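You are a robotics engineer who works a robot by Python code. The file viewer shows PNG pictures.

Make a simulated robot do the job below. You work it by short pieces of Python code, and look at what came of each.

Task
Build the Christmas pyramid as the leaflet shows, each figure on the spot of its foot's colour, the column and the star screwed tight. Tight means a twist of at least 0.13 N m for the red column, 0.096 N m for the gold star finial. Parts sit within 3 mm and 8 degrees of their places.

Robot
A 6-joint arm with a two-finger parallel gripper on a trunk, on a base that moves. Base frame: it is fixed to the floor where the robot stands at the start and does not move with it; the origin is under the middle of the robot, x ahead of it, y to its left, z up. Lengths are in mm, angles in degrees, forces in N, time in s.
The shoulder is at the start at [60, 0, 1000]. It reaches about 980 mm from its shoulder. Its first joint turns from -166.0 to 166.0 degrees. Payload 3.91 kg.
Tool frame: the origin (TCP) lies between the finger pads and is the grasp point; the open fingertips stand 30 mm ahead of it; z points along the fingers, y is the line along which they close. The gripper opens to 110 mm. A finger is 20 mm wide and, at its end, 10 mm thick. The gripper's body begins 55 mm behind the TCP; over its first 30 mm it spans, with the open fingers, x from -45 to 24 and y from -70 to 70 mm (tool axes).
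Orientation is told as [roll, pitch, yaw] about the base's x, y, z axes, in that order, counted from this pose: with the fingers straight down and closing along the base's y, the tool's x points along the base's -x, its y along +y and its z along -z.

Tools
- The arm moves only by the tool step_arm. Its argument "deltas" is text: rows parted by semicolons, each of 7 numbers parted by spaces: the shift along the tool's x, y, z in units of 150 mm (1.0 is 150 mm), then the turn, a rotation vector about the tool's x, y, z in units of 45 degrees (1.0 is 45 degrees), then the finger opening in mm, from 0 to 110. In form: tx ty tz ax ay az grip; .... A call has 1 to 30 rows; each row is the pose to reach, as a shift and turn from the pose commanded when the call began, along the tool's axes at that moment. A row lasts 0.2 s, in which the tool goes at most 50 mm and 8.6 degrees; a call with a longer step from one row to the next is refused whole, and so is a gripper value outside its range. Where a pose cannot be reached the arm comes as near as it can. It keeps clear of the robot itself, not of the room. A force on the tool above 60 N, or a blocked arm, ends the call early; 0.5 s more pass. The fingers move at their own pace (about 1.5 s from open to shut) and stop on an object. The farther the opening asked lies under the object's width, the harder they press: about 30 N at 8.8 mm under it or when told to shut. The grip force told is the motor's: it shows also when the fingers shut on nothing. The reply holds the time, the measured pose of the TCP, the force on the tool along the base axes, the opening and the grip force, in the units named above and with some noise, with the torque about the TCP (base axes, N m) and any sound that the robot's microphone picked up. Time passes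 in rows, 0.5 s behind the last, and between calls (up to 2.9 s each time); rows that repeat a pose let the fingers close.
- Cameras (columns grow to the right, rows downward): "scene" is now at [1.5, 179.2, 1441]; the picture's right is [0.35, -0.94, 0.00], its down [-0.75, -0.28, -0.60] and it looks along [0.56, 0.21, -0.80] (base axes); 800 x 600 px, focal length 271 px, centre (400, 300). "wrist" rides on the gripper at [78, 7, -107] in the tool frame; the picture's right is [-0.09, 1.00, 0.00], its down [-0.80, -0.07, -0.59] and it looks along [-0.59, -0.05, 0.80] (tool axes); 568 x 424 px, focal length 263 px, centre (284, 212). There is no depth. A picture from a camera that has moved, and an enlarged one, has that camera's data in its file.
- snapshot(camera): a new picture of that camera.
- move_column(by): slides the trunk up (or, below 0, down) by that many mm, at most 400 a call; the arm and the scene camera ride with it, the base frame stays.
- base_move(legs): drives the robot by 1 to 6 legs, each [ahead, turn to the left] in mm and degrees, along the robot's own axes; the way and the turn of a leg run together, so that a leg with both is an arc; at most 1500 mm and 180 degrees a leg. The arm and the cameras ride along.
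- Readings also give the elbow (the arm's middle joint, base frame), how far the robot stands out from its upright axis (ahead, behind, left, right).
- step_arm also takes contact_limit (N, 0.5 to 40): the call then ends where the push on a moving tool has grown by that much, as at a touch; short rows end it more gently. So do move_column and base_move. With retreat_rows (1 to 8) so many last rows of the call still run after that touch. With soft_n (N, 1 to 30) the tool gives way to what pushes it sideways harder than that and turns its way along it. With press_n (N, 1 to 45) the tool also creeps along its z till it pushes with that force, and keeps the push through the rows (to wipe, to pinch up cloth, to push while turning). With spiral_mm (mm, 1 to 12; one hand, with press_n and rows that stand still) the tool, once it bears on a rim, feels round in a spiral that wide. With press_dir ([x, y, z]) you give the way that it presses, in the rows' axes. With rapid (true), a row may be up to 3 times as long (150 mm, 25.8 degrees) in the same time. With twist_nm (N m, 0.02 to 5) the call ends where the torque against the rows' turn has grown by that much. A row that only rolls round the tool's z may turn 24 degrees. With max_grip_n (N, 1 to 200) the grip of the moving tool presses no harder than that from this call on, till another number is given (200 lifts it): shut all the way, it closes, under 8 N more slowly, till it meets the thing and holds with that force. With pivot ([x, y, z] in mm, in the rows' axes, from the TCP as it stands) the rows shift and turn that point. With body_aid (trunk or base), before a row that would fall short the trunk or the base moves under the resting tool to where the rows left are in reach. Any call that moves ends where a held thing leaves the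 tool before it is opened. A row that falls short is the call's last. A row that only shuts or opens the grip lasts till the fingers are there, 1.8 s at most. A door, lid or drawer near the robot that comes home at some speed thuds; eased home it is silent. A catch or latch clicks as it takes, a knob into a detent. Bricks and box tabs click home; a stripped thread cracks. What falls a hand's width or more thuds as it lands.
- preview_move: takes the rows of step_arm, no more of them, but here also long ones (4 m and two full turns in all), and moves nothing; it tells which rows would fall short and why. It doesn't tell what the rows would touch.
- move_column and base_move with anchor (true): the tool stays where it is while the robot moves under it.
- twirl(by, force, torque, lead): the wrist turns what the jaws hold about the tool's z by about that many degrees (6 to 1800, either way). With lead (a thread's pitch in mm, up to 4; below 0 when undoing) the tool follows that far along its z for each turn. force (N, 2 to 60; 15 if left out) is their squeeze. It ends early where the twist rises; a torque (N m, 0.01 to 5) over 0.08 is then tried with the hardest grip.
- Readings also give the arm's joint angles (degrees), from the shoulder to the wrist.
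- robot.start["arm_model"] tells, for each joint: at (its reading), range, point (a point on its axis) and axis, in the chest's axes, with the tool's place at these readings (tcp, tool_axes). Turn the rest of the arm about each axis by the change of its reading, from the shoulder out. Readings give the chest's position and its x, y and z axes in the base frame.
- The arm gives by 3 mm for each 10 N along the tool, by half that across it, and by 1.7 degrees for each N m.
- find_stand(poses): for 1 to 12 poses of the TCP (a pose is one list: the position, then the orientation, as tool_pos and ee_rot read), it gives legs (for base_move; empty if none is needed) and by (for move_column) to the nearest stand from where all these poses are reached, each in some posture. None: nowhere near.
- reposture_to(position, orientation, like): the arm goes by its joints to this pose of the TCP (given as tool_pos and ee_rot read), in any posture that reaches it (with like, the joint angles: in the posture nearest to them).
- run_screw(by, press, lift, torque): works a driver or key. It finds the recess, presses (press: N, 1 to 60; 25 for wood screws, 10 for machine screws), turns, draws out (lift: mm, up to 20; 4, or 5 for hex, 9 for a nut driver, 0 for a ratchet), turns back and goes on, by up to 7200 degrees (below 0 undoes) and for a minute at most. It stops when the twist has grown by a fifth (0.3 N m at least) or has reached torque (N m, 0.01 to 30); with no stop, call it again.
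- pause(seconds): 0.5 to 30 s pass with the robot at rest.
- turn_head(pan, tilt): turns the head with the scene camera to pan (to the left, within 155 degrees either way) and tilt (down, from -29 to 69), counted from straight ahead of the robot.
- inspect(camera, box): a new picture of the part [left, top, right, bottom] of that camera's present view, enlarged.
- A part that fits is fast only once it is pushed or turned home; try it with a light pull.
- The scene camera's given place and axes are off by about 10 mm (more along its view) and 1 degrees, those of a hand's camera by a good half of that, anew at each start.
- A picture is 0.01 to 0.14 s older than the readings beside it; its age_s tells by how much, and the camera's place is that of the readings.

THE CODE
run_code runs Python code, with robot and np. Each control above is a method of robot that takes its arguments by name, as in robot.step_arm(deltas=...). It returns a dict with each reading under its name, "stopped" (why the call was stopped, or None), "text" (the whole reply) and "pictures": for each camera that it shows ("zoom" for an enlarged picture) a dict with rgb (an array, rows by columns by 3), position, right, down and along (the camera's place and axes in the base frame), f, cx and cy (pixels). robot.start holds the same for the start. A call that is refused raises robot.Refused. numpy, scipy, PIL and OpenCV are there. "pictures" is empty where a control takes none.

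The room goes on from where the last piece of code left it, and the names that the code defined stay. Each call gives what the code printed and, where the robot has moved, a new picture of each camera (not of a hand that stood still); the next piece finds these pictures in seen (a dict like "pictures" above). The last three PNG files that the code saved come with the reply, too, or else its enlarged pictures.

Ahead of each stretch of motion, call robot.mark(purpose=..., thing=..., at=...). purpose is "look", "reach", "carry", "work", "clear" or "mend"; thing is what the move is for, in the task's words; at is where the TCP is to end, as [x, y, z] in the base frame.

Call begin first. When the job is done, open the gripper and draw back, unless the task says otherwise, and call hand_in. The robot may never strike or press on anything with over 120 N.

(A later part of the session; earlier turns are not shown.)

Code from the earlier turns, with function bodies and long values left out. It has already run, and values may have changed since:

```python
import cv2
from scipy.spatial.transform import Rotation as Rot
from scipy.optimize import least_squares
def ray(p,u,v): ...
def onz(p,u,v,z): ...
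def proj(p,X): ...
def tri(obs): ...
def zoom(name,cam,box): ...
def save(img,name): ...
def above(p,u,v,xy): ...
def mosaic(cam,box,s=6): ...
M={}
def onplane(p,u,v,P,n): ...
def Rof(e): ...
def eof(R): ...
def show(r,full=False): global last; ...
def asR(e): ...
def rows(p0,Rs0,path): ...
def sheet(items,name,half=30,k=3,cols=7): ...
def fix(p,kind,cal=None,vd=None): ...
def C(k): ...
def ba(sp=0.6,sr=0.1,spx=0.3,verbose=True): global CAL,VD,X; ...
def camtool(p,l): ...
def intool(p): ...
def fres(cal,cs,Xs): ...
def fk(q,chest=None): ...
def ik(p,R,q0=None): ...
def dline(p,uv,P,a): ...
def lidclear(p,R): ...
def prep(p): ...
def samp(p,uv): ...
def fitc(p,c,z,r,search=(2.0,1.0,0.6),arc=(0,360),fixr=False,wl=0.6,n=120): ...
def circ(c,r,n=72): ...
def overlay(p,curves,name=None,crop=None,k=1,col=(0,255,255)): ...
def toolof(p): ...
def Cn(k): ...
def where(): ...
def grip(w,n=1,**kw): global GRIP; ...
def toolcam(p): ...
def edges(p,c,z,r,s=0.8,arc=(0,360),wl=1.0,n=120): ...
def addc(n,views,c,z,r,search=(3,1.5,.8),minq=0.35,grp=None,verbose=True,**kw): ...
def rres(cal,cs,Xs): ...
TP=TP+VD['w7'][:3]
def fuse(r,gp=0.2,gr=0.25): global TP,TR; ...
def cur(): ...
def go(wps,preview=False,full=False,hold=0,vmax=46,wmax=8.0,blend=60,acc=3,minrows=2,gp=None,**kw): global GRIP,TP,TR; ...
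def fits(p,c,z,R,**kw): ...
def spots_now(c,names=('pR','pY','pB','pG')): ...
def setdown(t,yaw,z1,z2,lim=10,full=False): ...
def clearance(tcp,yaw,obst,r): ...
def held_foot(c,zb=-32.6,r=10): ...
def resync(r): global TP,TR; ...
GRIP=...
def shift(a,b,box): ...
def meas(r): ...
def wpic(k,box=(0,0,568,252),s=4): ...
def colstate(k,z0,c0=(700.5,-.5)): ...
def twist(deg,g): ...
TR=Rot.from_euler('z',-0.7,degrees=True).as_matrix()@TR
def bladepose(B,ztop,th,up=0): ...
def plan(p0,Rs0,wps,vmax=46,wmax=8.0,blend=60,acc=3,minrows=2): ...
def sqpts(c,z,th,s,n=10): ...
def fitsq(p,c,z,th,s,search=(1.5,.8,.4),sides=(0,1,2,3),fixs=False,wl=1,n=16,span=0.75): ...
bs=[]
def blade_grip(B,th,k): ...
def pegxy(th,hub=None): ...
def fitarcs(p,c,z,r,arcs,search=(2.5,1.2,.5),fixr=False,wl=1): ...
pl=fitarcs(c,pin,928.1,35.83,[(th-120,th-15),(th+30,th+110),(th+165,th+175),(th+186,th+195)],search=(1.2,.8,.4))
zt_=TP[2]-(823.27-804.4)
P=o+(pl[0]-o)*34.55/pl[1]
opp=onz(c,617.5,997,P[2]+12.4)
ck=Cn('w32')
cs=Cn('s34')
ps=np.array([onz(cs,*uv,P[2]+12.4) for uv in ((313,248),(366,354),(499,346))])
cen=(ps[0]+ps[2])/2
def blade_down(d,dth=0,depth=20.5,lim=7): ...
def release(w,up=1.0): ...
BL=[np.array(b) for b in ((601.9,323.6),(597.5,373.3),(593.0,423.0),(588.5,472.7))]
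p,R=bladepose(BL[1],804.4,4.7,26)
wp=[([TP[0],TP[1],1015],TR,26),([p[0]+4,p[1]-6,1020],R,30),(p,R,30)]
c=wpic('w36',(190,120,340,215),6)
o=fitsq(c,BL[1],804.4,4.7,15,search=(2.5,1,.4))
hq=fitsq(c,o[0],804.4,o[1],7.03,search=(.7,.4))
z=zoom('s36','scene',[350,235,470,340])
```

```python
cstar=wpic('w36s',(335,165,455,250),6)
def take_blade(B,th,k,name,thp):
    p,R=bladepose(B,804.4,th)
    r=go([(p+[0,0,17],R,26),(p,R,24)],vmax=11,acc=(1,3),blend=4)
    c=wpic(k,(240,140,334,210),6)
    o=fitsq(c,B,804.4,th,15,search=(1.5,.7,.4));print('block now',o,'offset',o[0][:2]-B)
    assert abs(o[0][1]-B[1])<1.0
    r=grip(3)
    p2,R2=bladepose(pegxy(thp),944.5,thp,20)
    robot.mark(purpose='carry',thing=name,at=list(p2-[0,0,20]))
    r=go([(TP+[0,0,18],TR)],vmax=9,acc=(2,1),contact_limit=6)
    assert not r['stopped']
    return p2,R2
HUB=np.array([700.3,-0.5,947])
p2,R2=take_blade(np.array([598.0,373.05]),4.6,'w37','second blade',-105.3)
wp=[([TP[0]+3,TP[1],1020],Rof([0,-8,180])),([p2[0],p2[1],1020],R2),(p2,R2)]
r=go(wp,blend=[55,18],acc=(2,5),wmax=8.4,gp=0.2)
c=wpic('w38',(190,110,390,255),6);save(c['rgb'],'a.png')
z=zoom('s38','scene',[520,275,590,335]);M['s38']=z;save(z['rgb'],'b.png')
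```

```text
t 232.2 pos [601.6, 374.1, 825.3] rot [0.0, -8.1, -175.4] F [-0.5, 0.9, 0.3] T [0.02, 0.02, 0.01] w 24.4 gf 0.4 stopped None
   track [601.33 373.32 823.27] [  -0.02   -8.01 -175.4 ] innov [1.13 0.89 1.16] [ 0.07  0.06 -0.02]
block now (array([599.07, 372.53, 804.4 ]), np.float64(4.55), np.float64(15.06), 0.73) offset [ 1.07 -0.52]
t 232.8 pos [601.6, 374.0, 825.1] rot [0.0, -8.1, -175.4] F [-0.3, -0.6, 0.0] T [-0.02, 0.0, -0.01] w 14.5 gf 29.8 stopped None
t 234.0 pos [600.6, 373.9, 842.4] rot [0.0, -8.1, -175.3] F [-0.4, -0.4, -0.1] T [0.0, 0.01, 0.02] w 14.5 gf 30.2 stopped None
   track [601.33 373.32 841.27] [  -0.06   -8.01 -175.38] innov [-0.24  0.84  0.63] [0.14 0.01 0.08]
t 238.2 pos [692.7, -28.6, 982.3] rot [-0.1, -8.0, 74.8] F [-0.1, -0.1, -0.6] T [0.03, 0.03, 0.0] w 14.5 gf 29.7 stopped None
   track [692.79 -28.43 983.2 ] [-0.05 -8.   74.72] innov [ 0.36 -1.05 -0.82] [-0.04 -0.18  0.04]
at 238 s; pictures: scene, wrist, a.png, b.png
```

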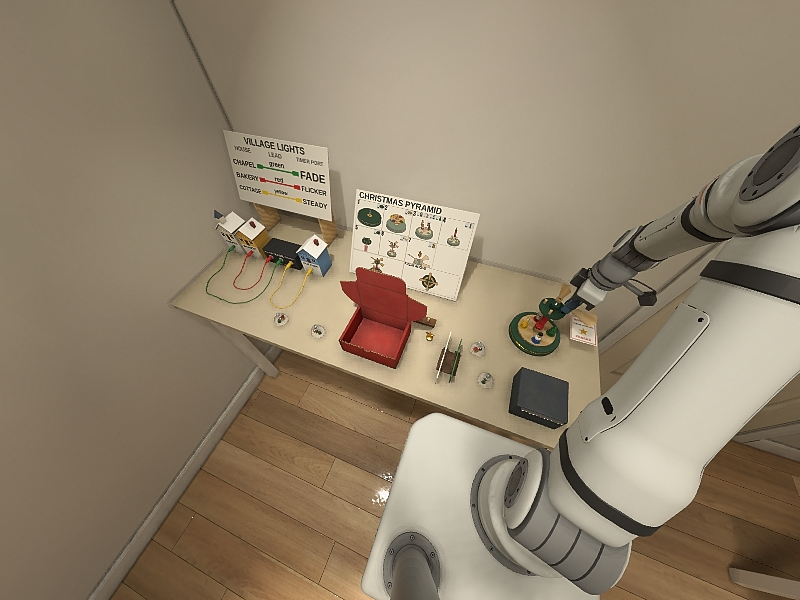

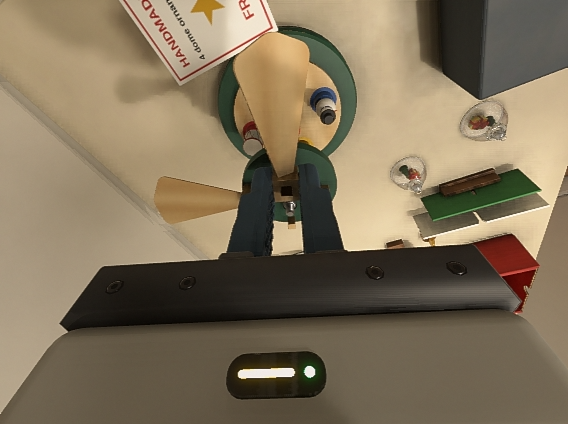

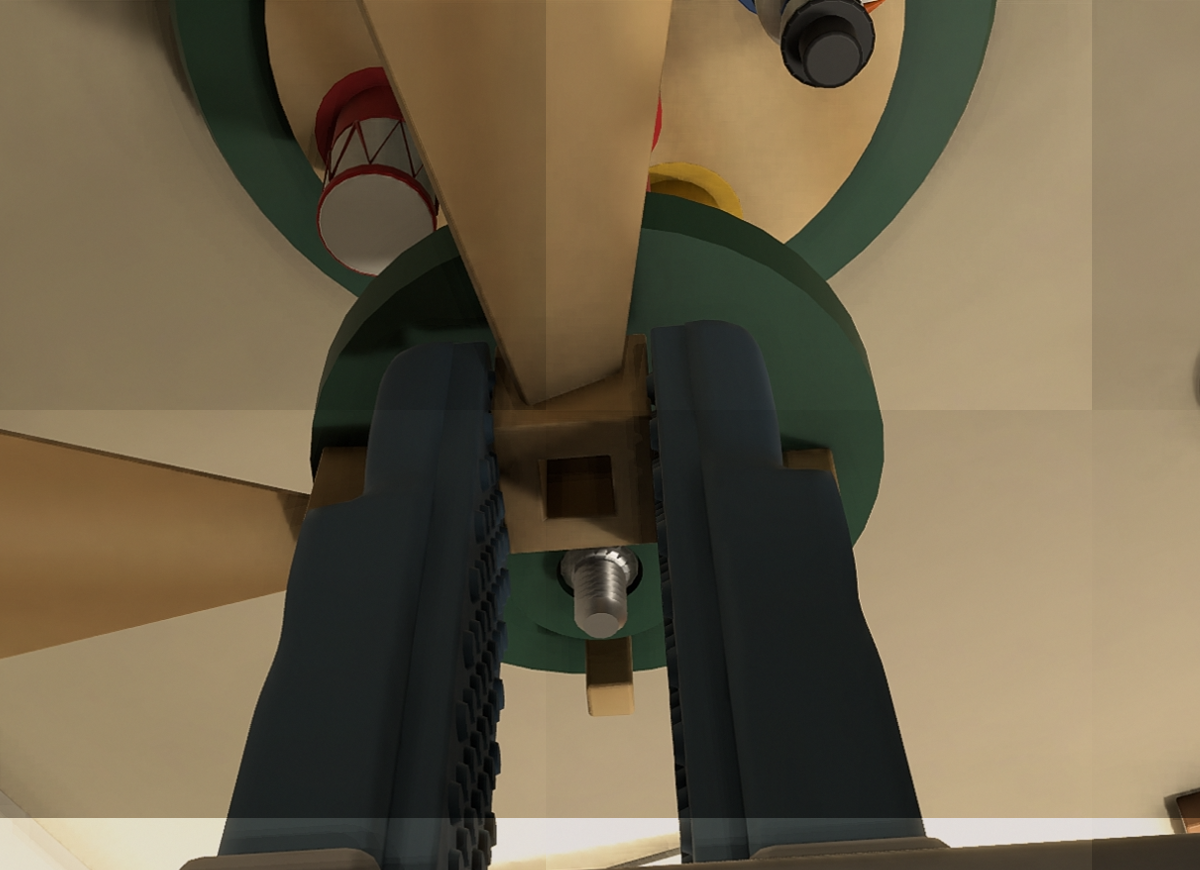

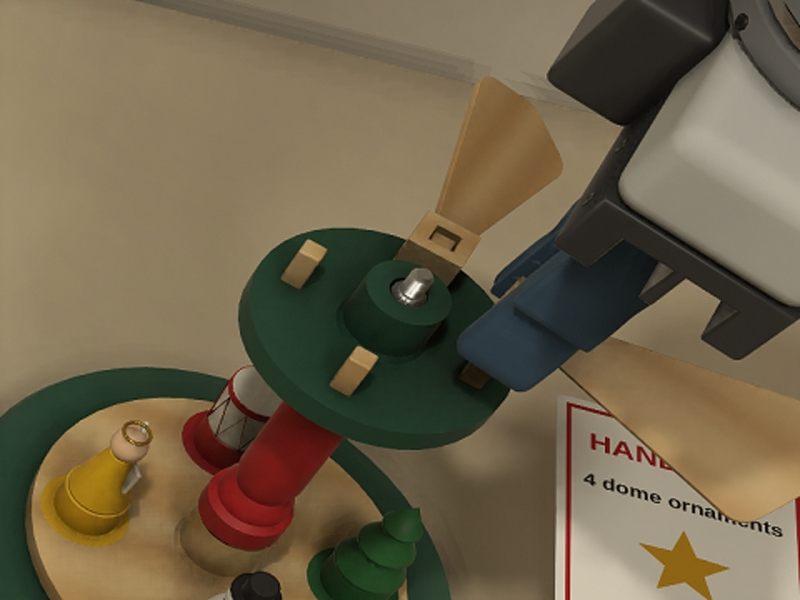

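```python
def blade_measure(c,th,pinuv,oppuv=None,oppz=12.4):
    o=np.array(c['position'])
    pin=onz(c,*pinuv,955.9)
    best=None
    for dx in (-1,0,1):
        a=pin[:2]+dx*np.array([np.cos(np.radians(th)),np.sin(np.radians(th))])
        pl=fitarcs(c,a,930.5,34.55,[(th-88,th-22),(th+24,th+108),(th+163,th+172),(th+188,th+197)],search=(1.2,.8,.4))
        if best is None or pl[2]>best[2]: best=pl
    pl=best;P=o+(pl[0]-o)*34.55/pl[1];print('plate',pl,'->',P)
    pin=onz(c,*pinuv,P[2]+24.7);print('pin',pin)
    ths=th
    if oppuv is not None:
        opp=onz(c,*oppuv,P[2]+oppz);ths=np.degrees(np.arctan2(*(P-opp)[1::-1]));ths=th+(ths-th+180)%360-180;print('opp',opp,np.hypot(*(opp-P)[:2]),ths)
    u=np.array([np.cos(np.radians(ths)),np.sin(np.radians(ths))])
    cen=P[:2]+u*((pin-P)[:2]@u)*0.5
    zt_=TP[2]-(823.27-804.4)-1.12
    hq=fitsq(c,(TP+24*TR[:,2])[:2],zt_,th,7.03,search=(1.5,.7,.4));print('hole',hq)
    d=cen+25*u-hq[0][:2];print('shift',d,'radial',d@u,'tang',np.cross(u,d),'turn',ths-(eof(TR)[2]+180))
    overlay(c,[circ(pl[0],pl[1],120),sqpts(hq[0],zt_,hq[1],hq[2],5)],'a.png',crop=(280,150,920,760),k=1.5)
    return d,(ths-(eof(TR)[2]+180)+180)%360-180,P
d,dth,P=blade_measure(c,-105.3,(601,624),(610,700))
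cs=Cn('s38');print([np.degrees(np.arctan2(*(onz(cs,*uv,943.65)-[703.54,-0.46,0])[1::-1])) for uv in ((313,248),(363,355))])
```

```text
plate (array([700.04,   0.07, 930.5 ]), np.float64(34.51), 0.83) -> [700.08   0.21 930.33]
pin [700.27   0.63 955.03]
opp [707.55  25.49 942.73] 26.365491669268422 -106.45811977227068
hole (array([693.98, -25.11, 963.21]), np.float64(-105.39), np.float64(7.34), 0.72)
shift [-0.91  1.55] radial -1.2326834638852038 tang -1.3139686262116892 turn -361.1737644785609
[np.float64(74.99811742081499), np.float64(163.23324636009764)]
at 238 s; pictures: a.png
```

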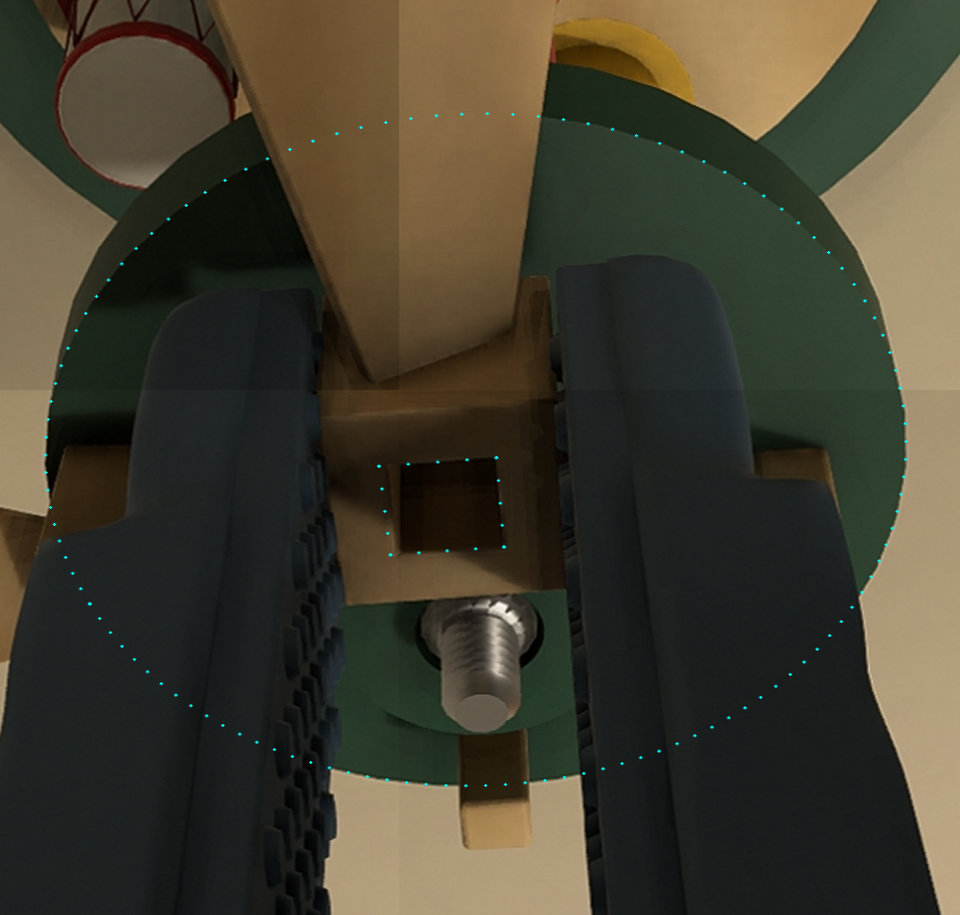

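```python
def rt(th,rad,tan):
    u=np.array([np.cos(np.radians(th)),np.sin(np.radians(th))]);return u*rad+np.array([-u[1],u[0]])*tan
r=blade_down(rt(-106.3,-1.3,-1.2),-1.0,depth=21)
c=wpic('w39',(220,120,360,255),6);save(c['rgb'],'a.png')
z=zoom('s39','scene',[520,275,590,335]);M['s39']=z;save(z['rgb'],'b.png')
```

```text
t 240.1 pos [690.8, -28.1, 964.5] rot [-0.2, -8.0, 73.6] F [-0.8, -0.3, 5.9] T [-0.02, 0.04, -0.03] w 14.5 gf 30.5 stopped None
   track [692.   -26.85 962.2 ] [-0.09 -7.98 73.74] innov [-0.41 -1.12  1.77] [-0.13 -0.12  0.06]
went down 21.0
at 240 s; pictures: scene, wrist, a.png, b.png
```

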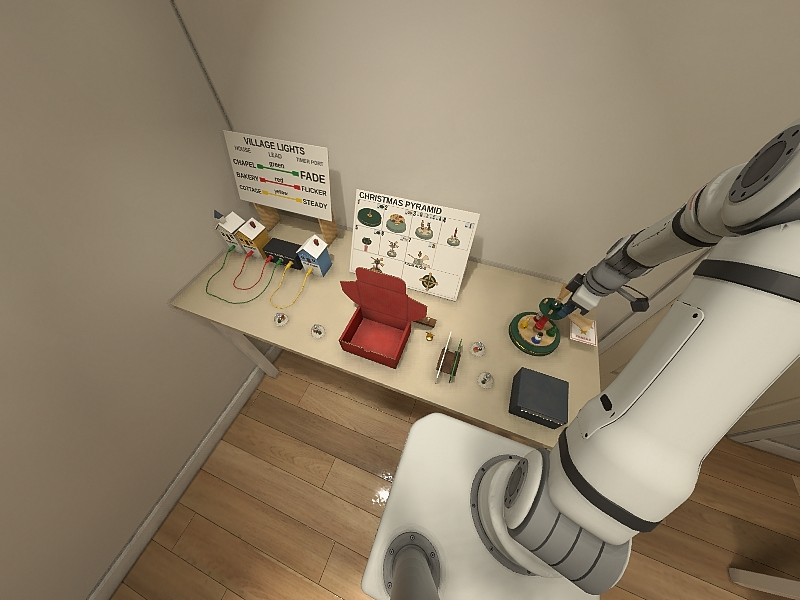

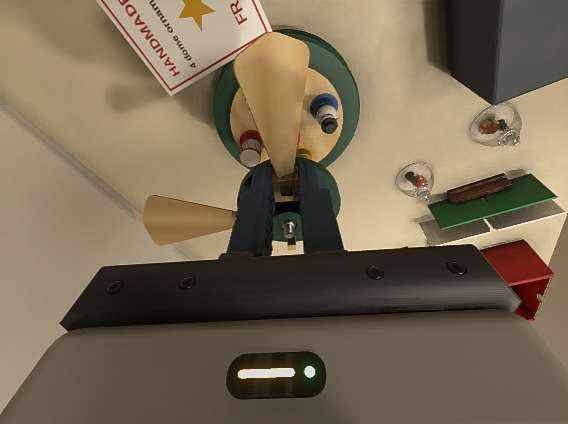

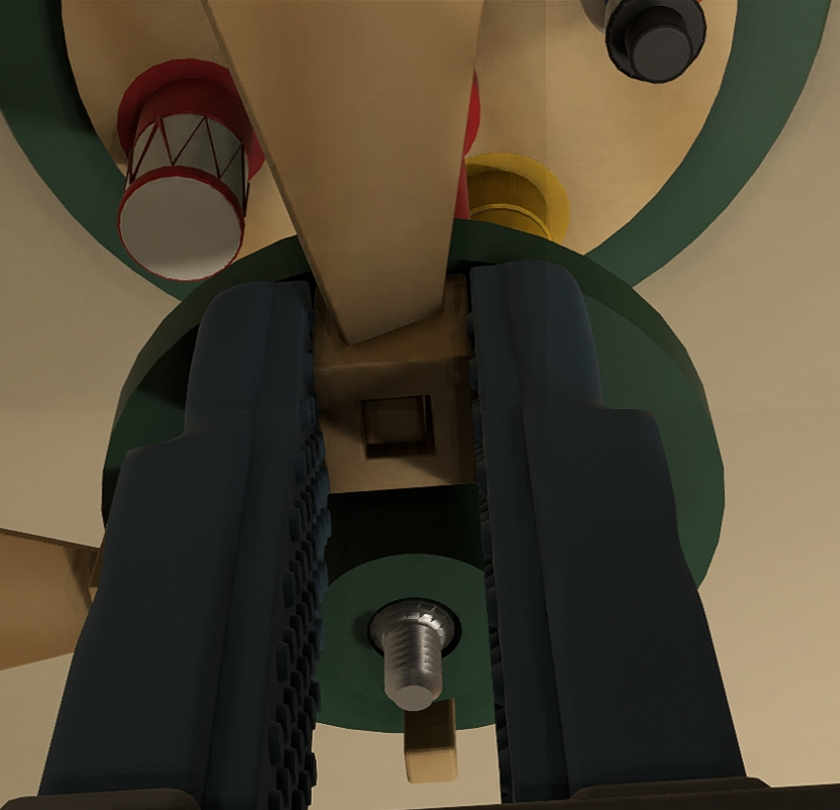

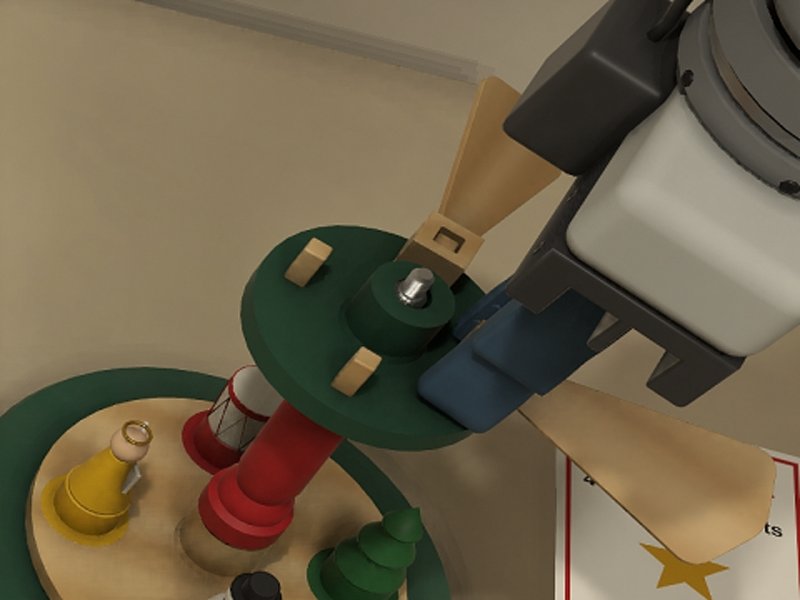

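```python
def to_blade(i,name,k,mid=None):
    p,R=bladepose(BL[i],804.4,4.5,26)
    robot.mark(purpose='reach',thing=name,at=list(p-[0,0,26]))
    wp=[([TP[0],TP[1],1018],TR,26)]+(mid or [])+[([p[0]+5,p[1]-6,1025],R,30),(p,R,30)]
    bl=[22]+[80]*len(mid or [])+[65]
    n=len(plan(TP,TR,wp,46,8.45,bl,(3,5)));print(n,'rows')
    if n<=30: r=go(wp,blend=bl,acc=(3,5),wmax=8.45,gp=0.2)
    else: r=golong(wp,blend=bl,acc=(3,5),wmax=8.45,gp=0.2)
    c=wpic(k,(190,120,340,215),6);save(cv2.resize(c['rgb'],None,fx=1.4,fy=1.4),'a.png')
    o=fitsq(c,BL[i],804.4,4.5,15,search=(2.5,1,.4));hq=fitsq(c,o[0],804.4,o[1],7.03,search=(.7,.4));print(o,hq)
    z=zoom('s'+k[1:],'scene',[340,225,460,330]);save(z['rgb'],'b.png')
    return o,hq
def golong(wps,blend,acc,wmax,gp=0.2,vmax=46):
    global TP,TR,GRIP
    path=plan(TP,TR,wps,vmax,wmax,blend,acc);h=len(path)//2
    for part in (path[:h],path[h:]):
        r=robot.step_arm(deltas=rows(TP,TR,part));show(r)
        assert not r['stopped']
        TP,TR,GRIP=part[-1]
    fuse(r,gp=gp);return r
robot.mark(purpose='clear',thing='second blade',at=list(TP+[0,0,45]))
release(24,1.8)
BL[2]=np.array([593.6,422.7]);BL[3]=np.array([589.1,472.4])
o,hq=to_blade(2,'third blade','w40')
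```

```text
t 240.9 pos [691.7, -26.3, 963.1] rot [-0.1, -8.0, 73.6] F [-0.8, -0.1, 0.0] T [0.03, 0.02, 0.0] w 24.6 gf 0.1 stopped None
   track [692.   -26.85 964.  ] [-0.11 -7.95 73.75] innov [-0.45  0.31 -1.01] [-0.13 -0.06  0.05]
22 rows
t 245.9 pos [596.8, 422.0, 850.4] rot [-0.3, -8.1, -175.6] F [-0.5, -0.4, -1.5] T [-0.05, 0.01, 0.02] w 29.7 gf 0.1 stopped None
   track [596.99 422.83 849.47] [  -0.08   -8.05 -175.46] innov [ 0.3  -0.65  1.03] [0.28 0.22 0.12]
(array([594.79, 423.16, 804.4 ]), np.float64(4.52), np.float64(14.91), 0.97) (array([595.02, 423.24, 804.4 ]), np.float64(4.33), np.float64(6.94), 1.0)
at 246 s; pictures: scene, wrist, a.png, b.png
```

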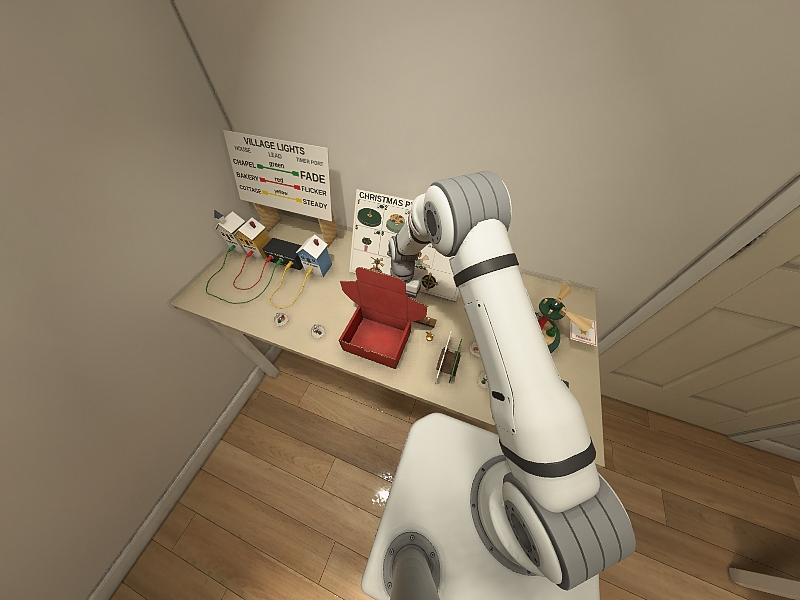

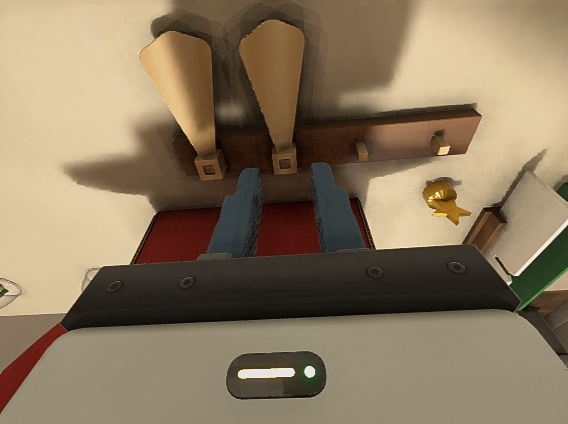

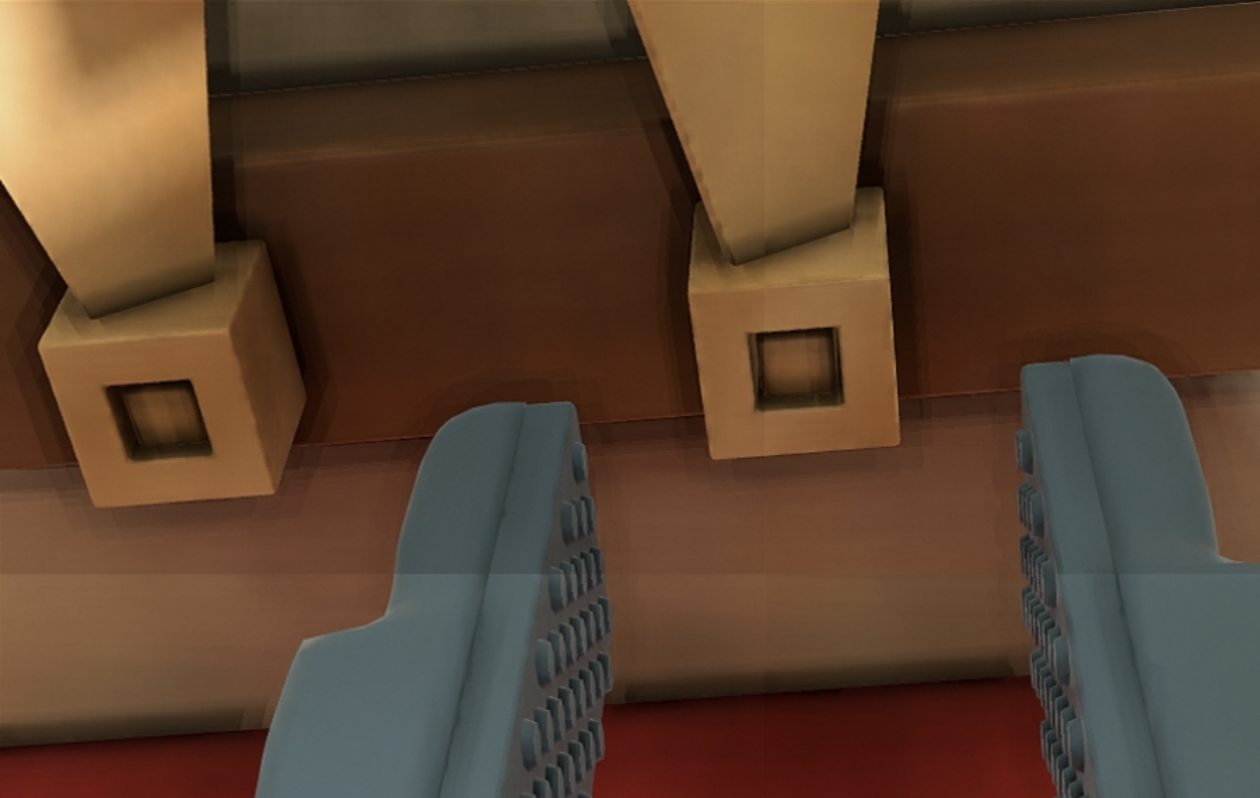

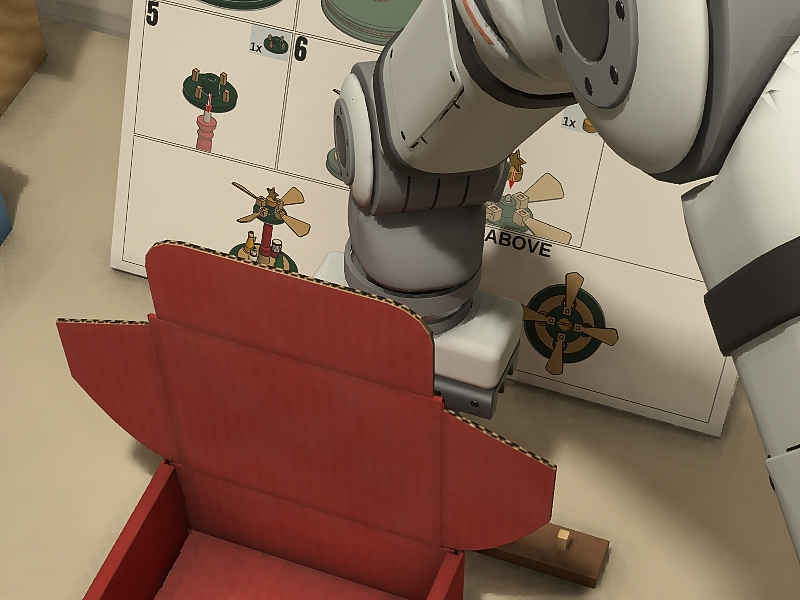

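```python
cstar2=wpic('w40s',(400,160,500,240),6)
def take_blade(B,th,k,name,thp):
    p,R=bladepose(B,804.4,th)
    r=go([(p+[0,0,17],R,26),(p,R,24)],vmax=11,acc=(1,3),blend=4)
    c=wpic(k,(240,140,334,210),6)
    o=fitsq(c,B,804.4,th,15,search=(1.5,.7,.4));print('block now',o,'offset',o[0][:2]-B)
    assert abs(o[0][1]-B[1])<1.0
    r=grip(3)
    p2,R2=bladepose(pegxy(thp),944.5,thp,20)
    robot.mark(purpose='carry',thing=name,at=list(p2-[0,0,20]))
    return p2,R2
HUB=np.array([700.2,0,947])
p2,R2=take_blade(np.array([594.4,423.2]),4.5,'w41','third blade',163.3)
wp=[(TP+[0,0,30],TR),([TP[0]+4,TP[1],1025],Rof([0,-8,180])),([645,215,1030],Rof([0,-8,82])),([p2[0],p2[1],1020],R2),(p2,R2)]
print(len(plan(TP,TR,wp,46,8.45,[5,50,80,18],(5,5))))
r=golong(wp,blend=[5,50,80,18],acc=(5,5),wmax=8.45)
c=wpic('w42',(190,110,390,255),6);save(c['rgb'],'a.png')
z=zoom('s42','scene',[515,275,590,340]);M['s42']=z;save(z['rgb'],'b.png')
```

```text
t 247.1 pos [597.2, 424.0, 825.1] rot [0.2, -8.0, -175.6] F [0.4, 0.4, 0.2] T [0.02, -0.01, 0.01] w 24.7 gf 0.1 stopped None
   track [597.73 423.46 823.27] [   0.03   -8.   -175.48] innov [0.75 0.59 2.45] [-0.12 -0.02  0.09]
block now (array([595.38, 422.21, 804.4 ]), np.float64(4.57), np.float64(14.82), 0.89) offset [ 0.98 -0.99]
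t 247.9 pos [597.4, 423.5, 825.5] rot [0.2, -8.0, -175.6] F [1.8, -1.6, 0.2] T [0.01, -0.07, 0.02] w 14.4 gf 29.7 stopped None
33
t 251.6 pos [639.4, 249.5, 1029.9] rot [-0.1, -8.1, 98.5] F [-0.3, -0.3, -0.4] T [-0.01, 0.05, 0.0] w 14.4 gf 30.0 stopped None
t 255.5 pos [670.2, 9.4, 985.0] rot [0.2, -8.2, -16.6] F [-1.0, 0.4, 0.1] T [0.0, -0.03, -0.02] w 14.4 gf 30.0 stopped None
   track [672.27   8.54 983.63] [  0.05  -8.01 -16.68] innov [-1.99  1.41  1.29] [ 0.18 -0.11  0.1 ]
at 255 s; pictures: scene, wrist, a.png, b.png
```

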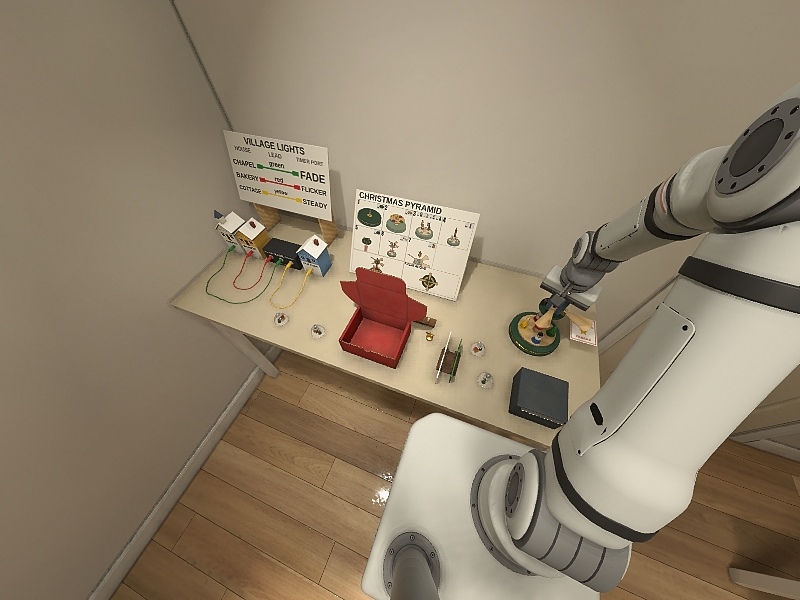

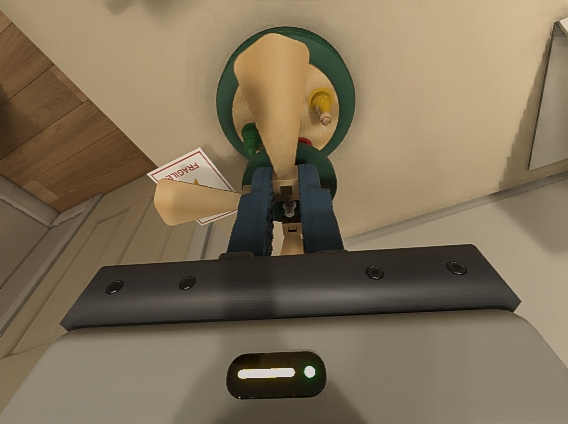

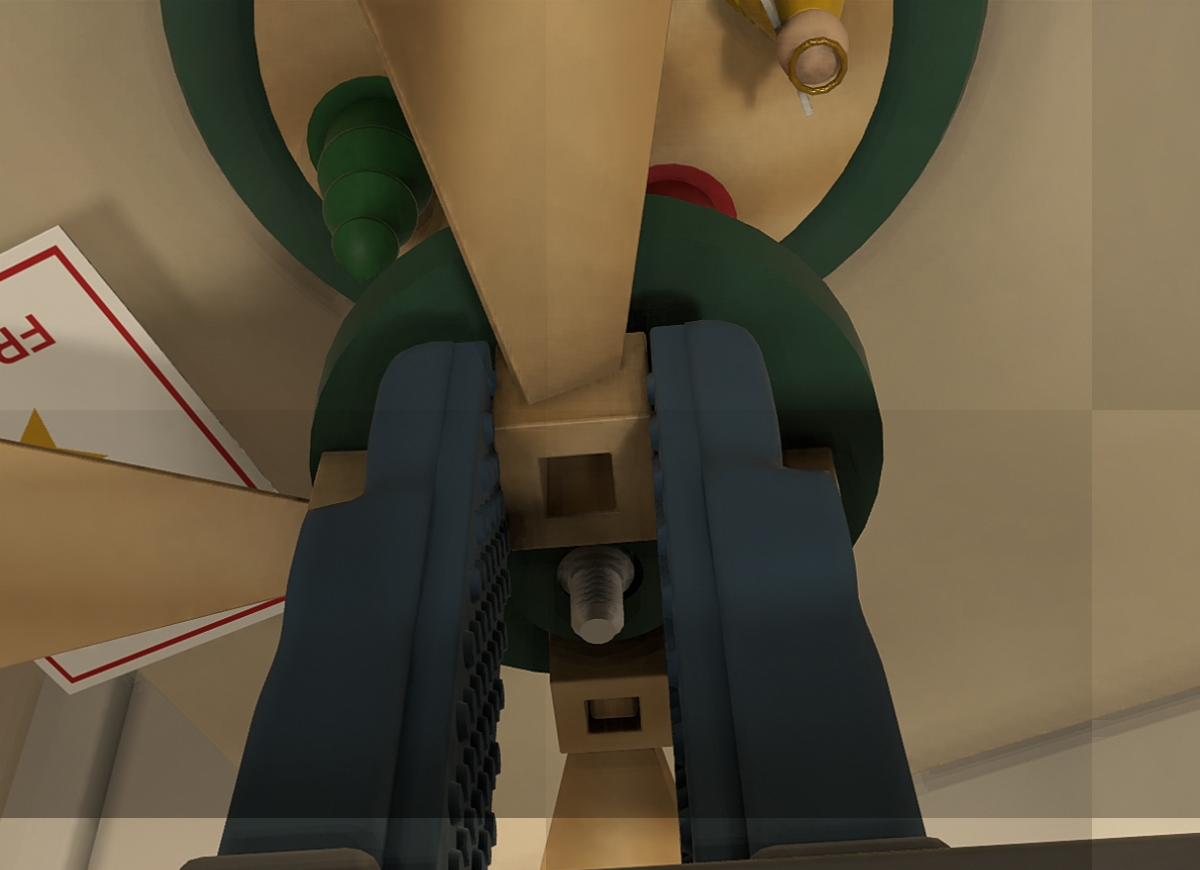

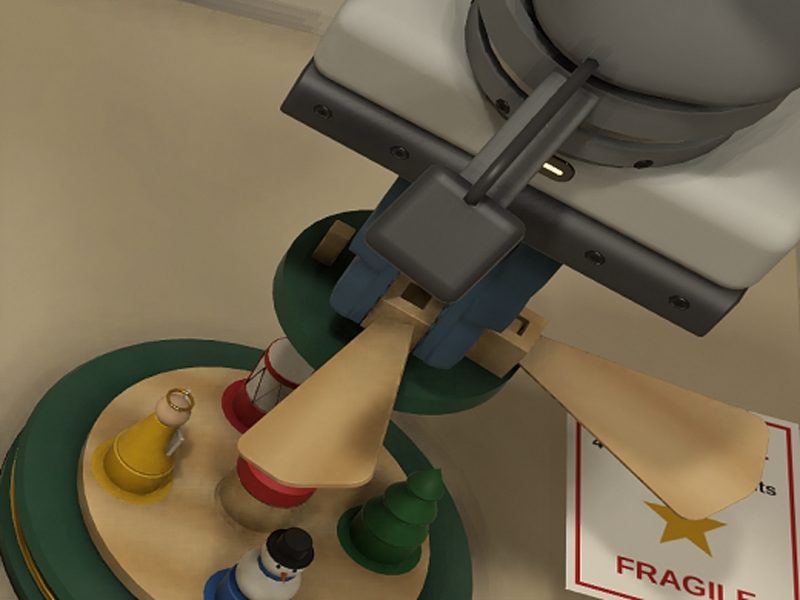

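```python
def hubsil(c,th,z0=930.5):
    # near bottom edge + far top edge + sides, solved for x,y,z of the plate top
    P=np.r_[HUB[:2],z0]
    for s in (2.5,1.2,.6):
        E=[]
        for dz,arcs in ((-8,[(th-62,th-27),(th+20,th+62)]),(0,[(th+92,th+110),(th+190,th+197)]),(0,[(th-92,th-84)])):
            for a in arcs:
                uv,d=edges(c,P,P[2]+dz,34.55,s=s,arc=a,n=int((a[1]-a[0])/1.5),wl=1);E.append((dz,uv))
        def f(x):
            return np.concatenate([[np.linalg.norm(onz(c,u,v,x[2]+dz)[:2]-x[:2])-34.55 for u,v in uv] for dz,uv in E])
        sol=least_squares(f,P,loss='cauchy',f_scale=0.15);P=sol.x
    return P,round(float((np.abs(sol.fun)<0.2).mean()),2)
def rel(k,th):
    c=Cn(k);T0=M[k]['TP'];R_=M[k]['TR'];P,q=hubsil(c,th)
    zt_=T0[2]-(823.27-804.4)-1.12
    hq=fitsq(c,(T0+24*R_[:,2])[:2],zt_,th,7.03,search=(1.5,.7,.4),sides=(0,2));y=(T0+24*R_[:,2])[:2]
    u=np.array([np.cos(np.radians(th)),np.sin(np.radians(th))]);v=np.array([-u[1],u[0]])
    print(k,'plate',P,q,'depth',round(zt_-P[2],2),'hole rad',round((hq[0][:2]-y)@u,2),'hub rel: rad',round((P[:2]-hq[0][:2])@u+25,2),'tang',round((P[:2]-y)@v,2))
    return P
P34=rel('w34',eof(M['w34']['TR'])[2]-180);P38=rel('w38',eof(M['w38']['TR'])[2]-180);th=eof(TR)[2]+180;P=rel('w42',th)
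c=Cn('w42');opp=onz(c,613,714,P[2]+15);print('opp',opp,np.hypot(*(opp-P)[:2]),np.degrees(np.arctan2(*(P-opp)[1::-1])))
for k,Pk,uv in (('w34',P34,(617.5,997)),('w38',P38,(610,700))):
    opp=onz(Cn(k),*uv,Pk[2]+12.4);print(k,np.hypot(*(opp-Pk)[:2]),np.degrees(np.arctan2(*(Pk-opp)[1::-1])),eof(M[k]['TR'])[2]-180)
```

```text
w34 plate [700.77  -0.74 931.2 ] 0.85 depth 31.86 hole rad 0.79 hub rel: rad -0.55 tang -1.26
w38 plate [700.11   0.25 930.34] 0.85 depth 32.87 hole rad -1.43 hub rel: rad 0.17 tang -0.52
w42 plate [700.66   0.57 931.47] 0.82 depth 32.17 hole rad 1.67 hub rel: rad -2.8 tang -0.5
opp [725.01  -6.84 946.47] 25.450969261898546 163.06737887076562
w34 26.249711296033638 -15.377633156587926 -14.938302362181759
w38 26.303813535476472 -106.42938137226518 -105.28435529370981
at 255 s; pictures: none, as the robot has not moved
```

```python
def rel2(k,Pk,huv,ths):
    c=Cn(k);T0=M[k]['TP'];zt_=T0[2]-(823.27-804.4)-1.12;h=onz(c,*huv,zt_)
    u=np.array([np.cos(np.radians(ths)),np.sin(np.radians(ths))]);v=np.array([-u[1],u[0]]);d=Pk[:2]+25*u-h[:2]
    print(k,'depth',round(zt_-Pk[2],2),'radial',round(d@u,2),'tang',round(d@v,2));return d
rel2('w34',P34,(578.5,786.5),-15.38);print('  used',np.round([rt(15.38,-0.7,-1.55)],2))
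rel2('w38',P38,(578.5,486.5),-106.43);print('  used -1.3,-1.2')
rel2('w42',P,(578.5,485),163.07)
```

```text
w34 depth 31.86 radial 0.26 tang -1.36
  used [[-0.26 -1.68]]
w38 depth 32.87 radial -1.23 tang -0.95
  used -1.3,-1.2
w42 depth 32.17 radial -1.31 tang -0.51
at 255 s; pictures: none, as the robot has not moved
```

```python
r=blade_down(rt(163.1,-1.5,-0.75),-0.2,depth=20.5)
c=wpic('w43',(220,120,360,255),6);save(c['rgb'],'a.png')
z=zoom('s43','scene',[515,275,590,340]);M['s43']=z;save(z['rgb'],'b.png')
```

```text
t 257.1 pos [673.3, 9.4, 977.2] rot [0.2, -8.0, -17.1] F [-0.2, -0.4, -0.3] T [-0.01, 0.05, 0.02] w 14.4 gf 30.2 stopped stopped in row 5: the force on the tool changed by as much as was asked; the commanded pose now lies on the row's line, as far along as the tool got
   stopped at [673.93   8.82 977.39] measured [673.68   9.83 977.39]
went down 6.239158371842791
at 257 s; pictures: scene, wrist, a.png, b.png
```

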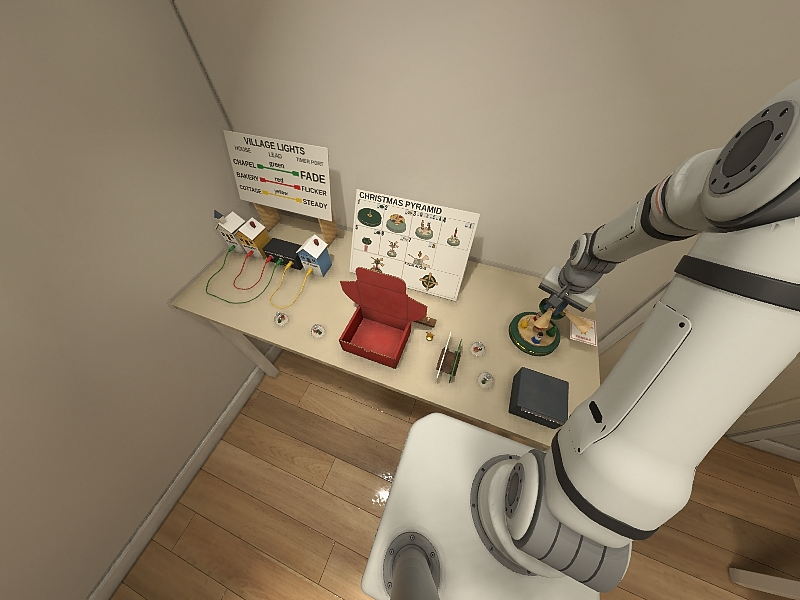

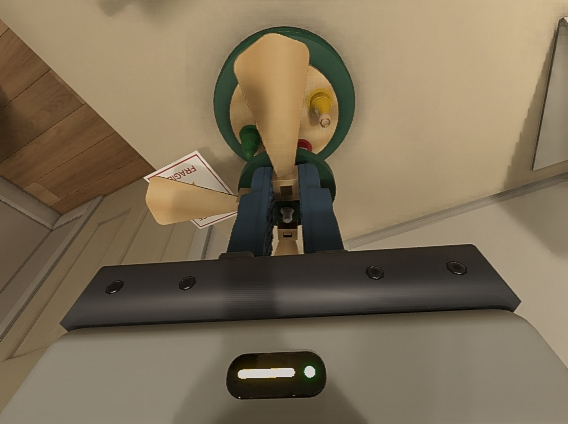

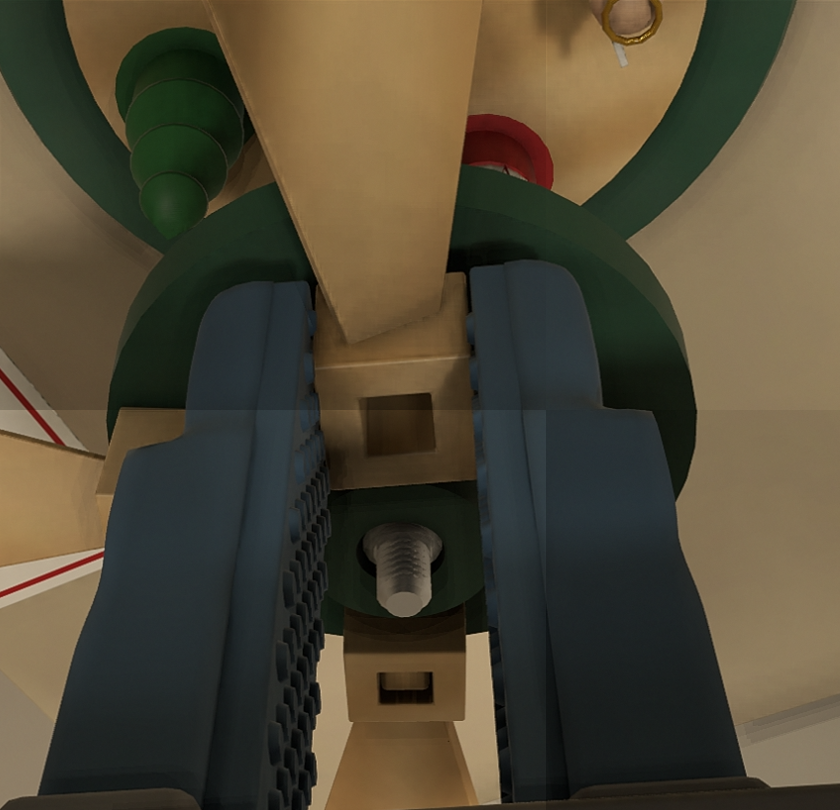

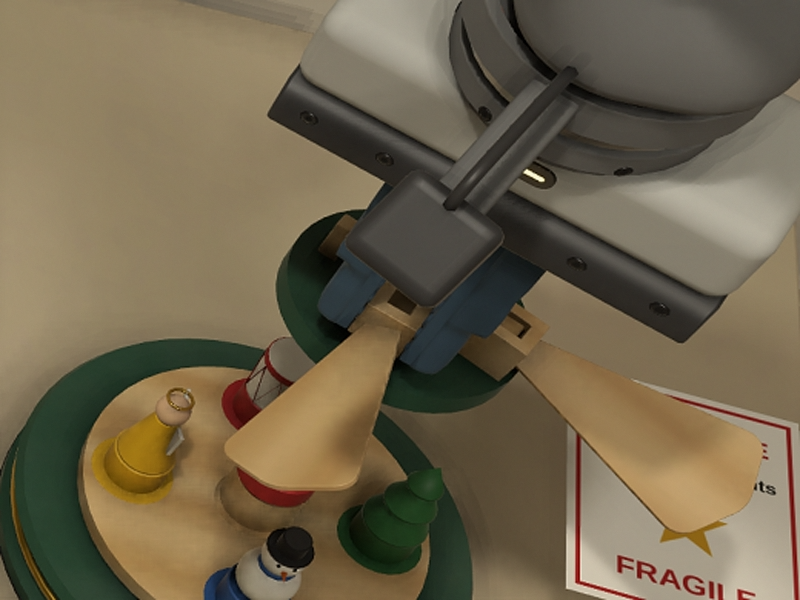

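```python
c=wpic('w44',(130,110,390,255),6);th=eof(TR)[2]+180
P,q=hubsil(c,th);print(P,q)
def px(u,v): return u+540,v+60
opp=onz(c,*px(406,687),P[2]+15);ths=np.degrees(np.arctan2(*(P-opp)[1::-1]));print('opp',opp,np.hypot(*(opp-P)[:2]),ths)
pin=onz(c,*px(404.5,604),P[2]+24.7);print('pin',pin-P)
oq=fitsq(c,opp,P[2]+15,ths,15,search=(1,.5));print(oq)
oq42=fitsq(Cn('w42'),[725.0,-6.84],946.47,163,15,search=(1,.5),sides=(0,2,3));print('before',oq42)
rel2('w44',P,px(398,424),ths)
cs=Cn('s42');cs2=Cn('s43')
for a,uv in ((cs,(689,520)),(cs2,(678,532))):
    d=onz(a,*uv,935)-[703.5,-0.5,0];print(np.degrees(np.arctan2(d[1],d[0])),np.hypot(*d[:2]))
overlay(c,[circ(P,34.55,120),circ(P-[0,0,8],34.55,120),sqpts(oq[0],oq[0][2],oq[1],oq[2],6)],'a.png')
```

```text
[701.05  -0.87 931.75] 0.78
opp [724.12  -9.52 946.75] 24.644101096020975 159.44463676086175
pin [-0.08  0.09 24.7 ]
(array([723.46,  -9.3 , 946.75]), np.float64(159.7), np.float64(14.65), 0.75)
before (array([725.39,  -6.49, 946.47]), np.float64(163.44), np.float64(13.51), 1.0)
w44 depth 25.65 radial -0.76 tang -0.16
-122.31909797430328 93.73947115747708
-125.78845359300844 94.41828945091227
at 257 s; pictures: a.png
```

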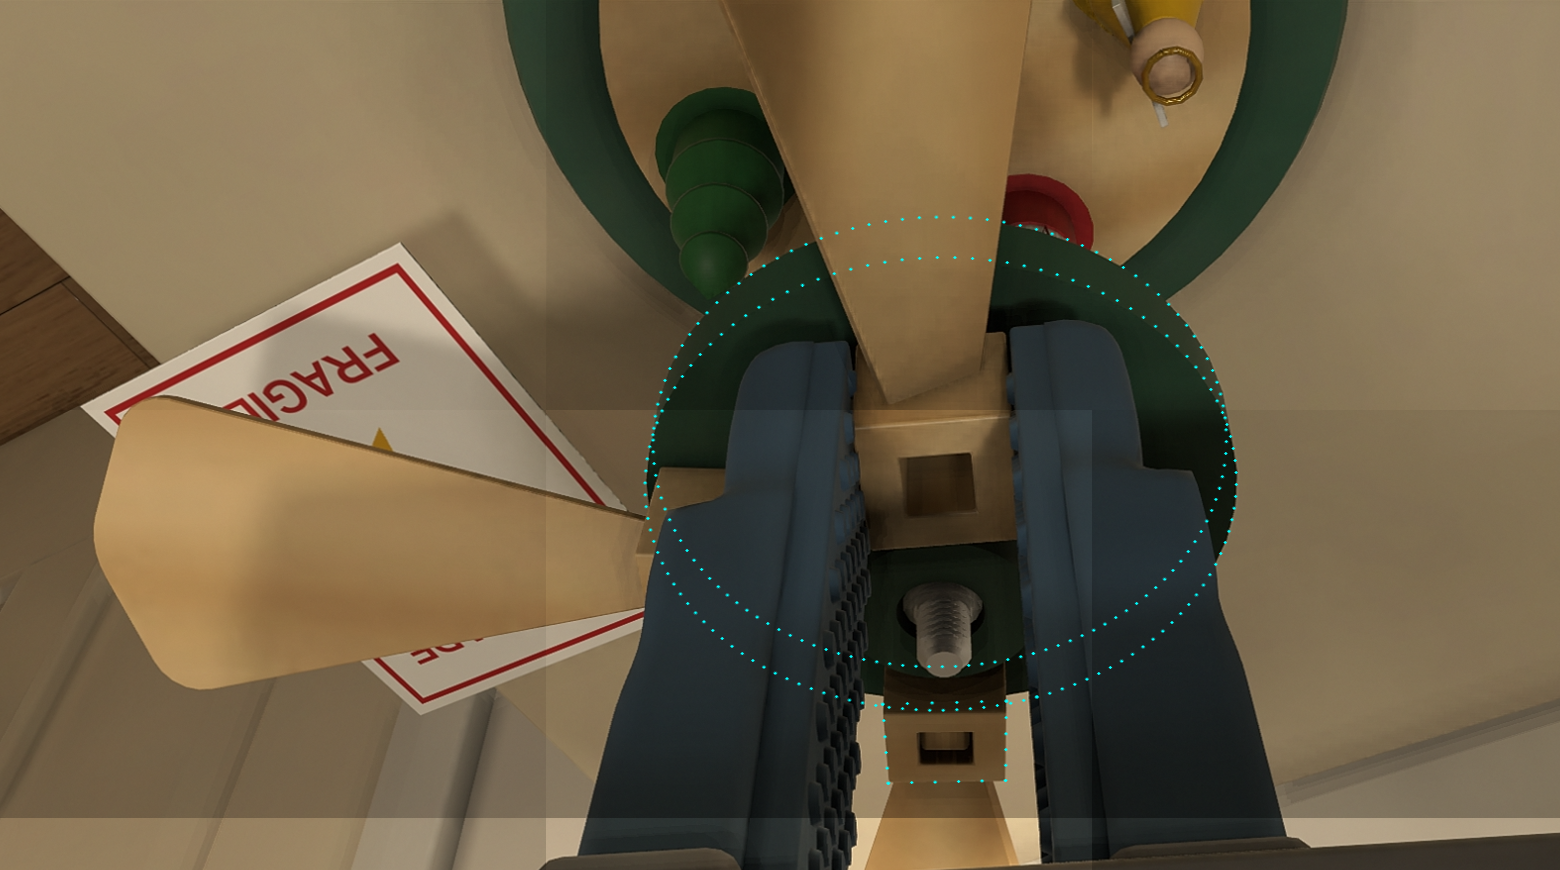

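```python
r=blade_down(rt(160,-0.6,-0.2),-3.2,depth=13.0)
c=wpic('w45',(220,120,360,255),6);save(c['rgb'],'a.png')
print(hubsil(c,eof(TR)[2]+180,932))
z=zoom('s45','scene',[515,275,590,340]);M['s45']=z;save(z['rgb'],'b.png')
```

```text
t 258.4 pos [672.4, 8.7, 966.5] rot [0.2, -7.9, -20.1] F [-3.7, 0.6, 2.3] T [0.06, 0.12, 0.0] w 14.4 gf 29.2 stopped None
   track [674.56   8.81 964.39] [  0.11  -8.   -20.09] innov [-1.48 -0.03  2.13] [ 0.26 -0.03  0.02]
went down 13.0
(array([702.23,  -0.38, 928.94]), 0.76)
at 258 s; pictures: scene, wrist, a.png, b.png
```

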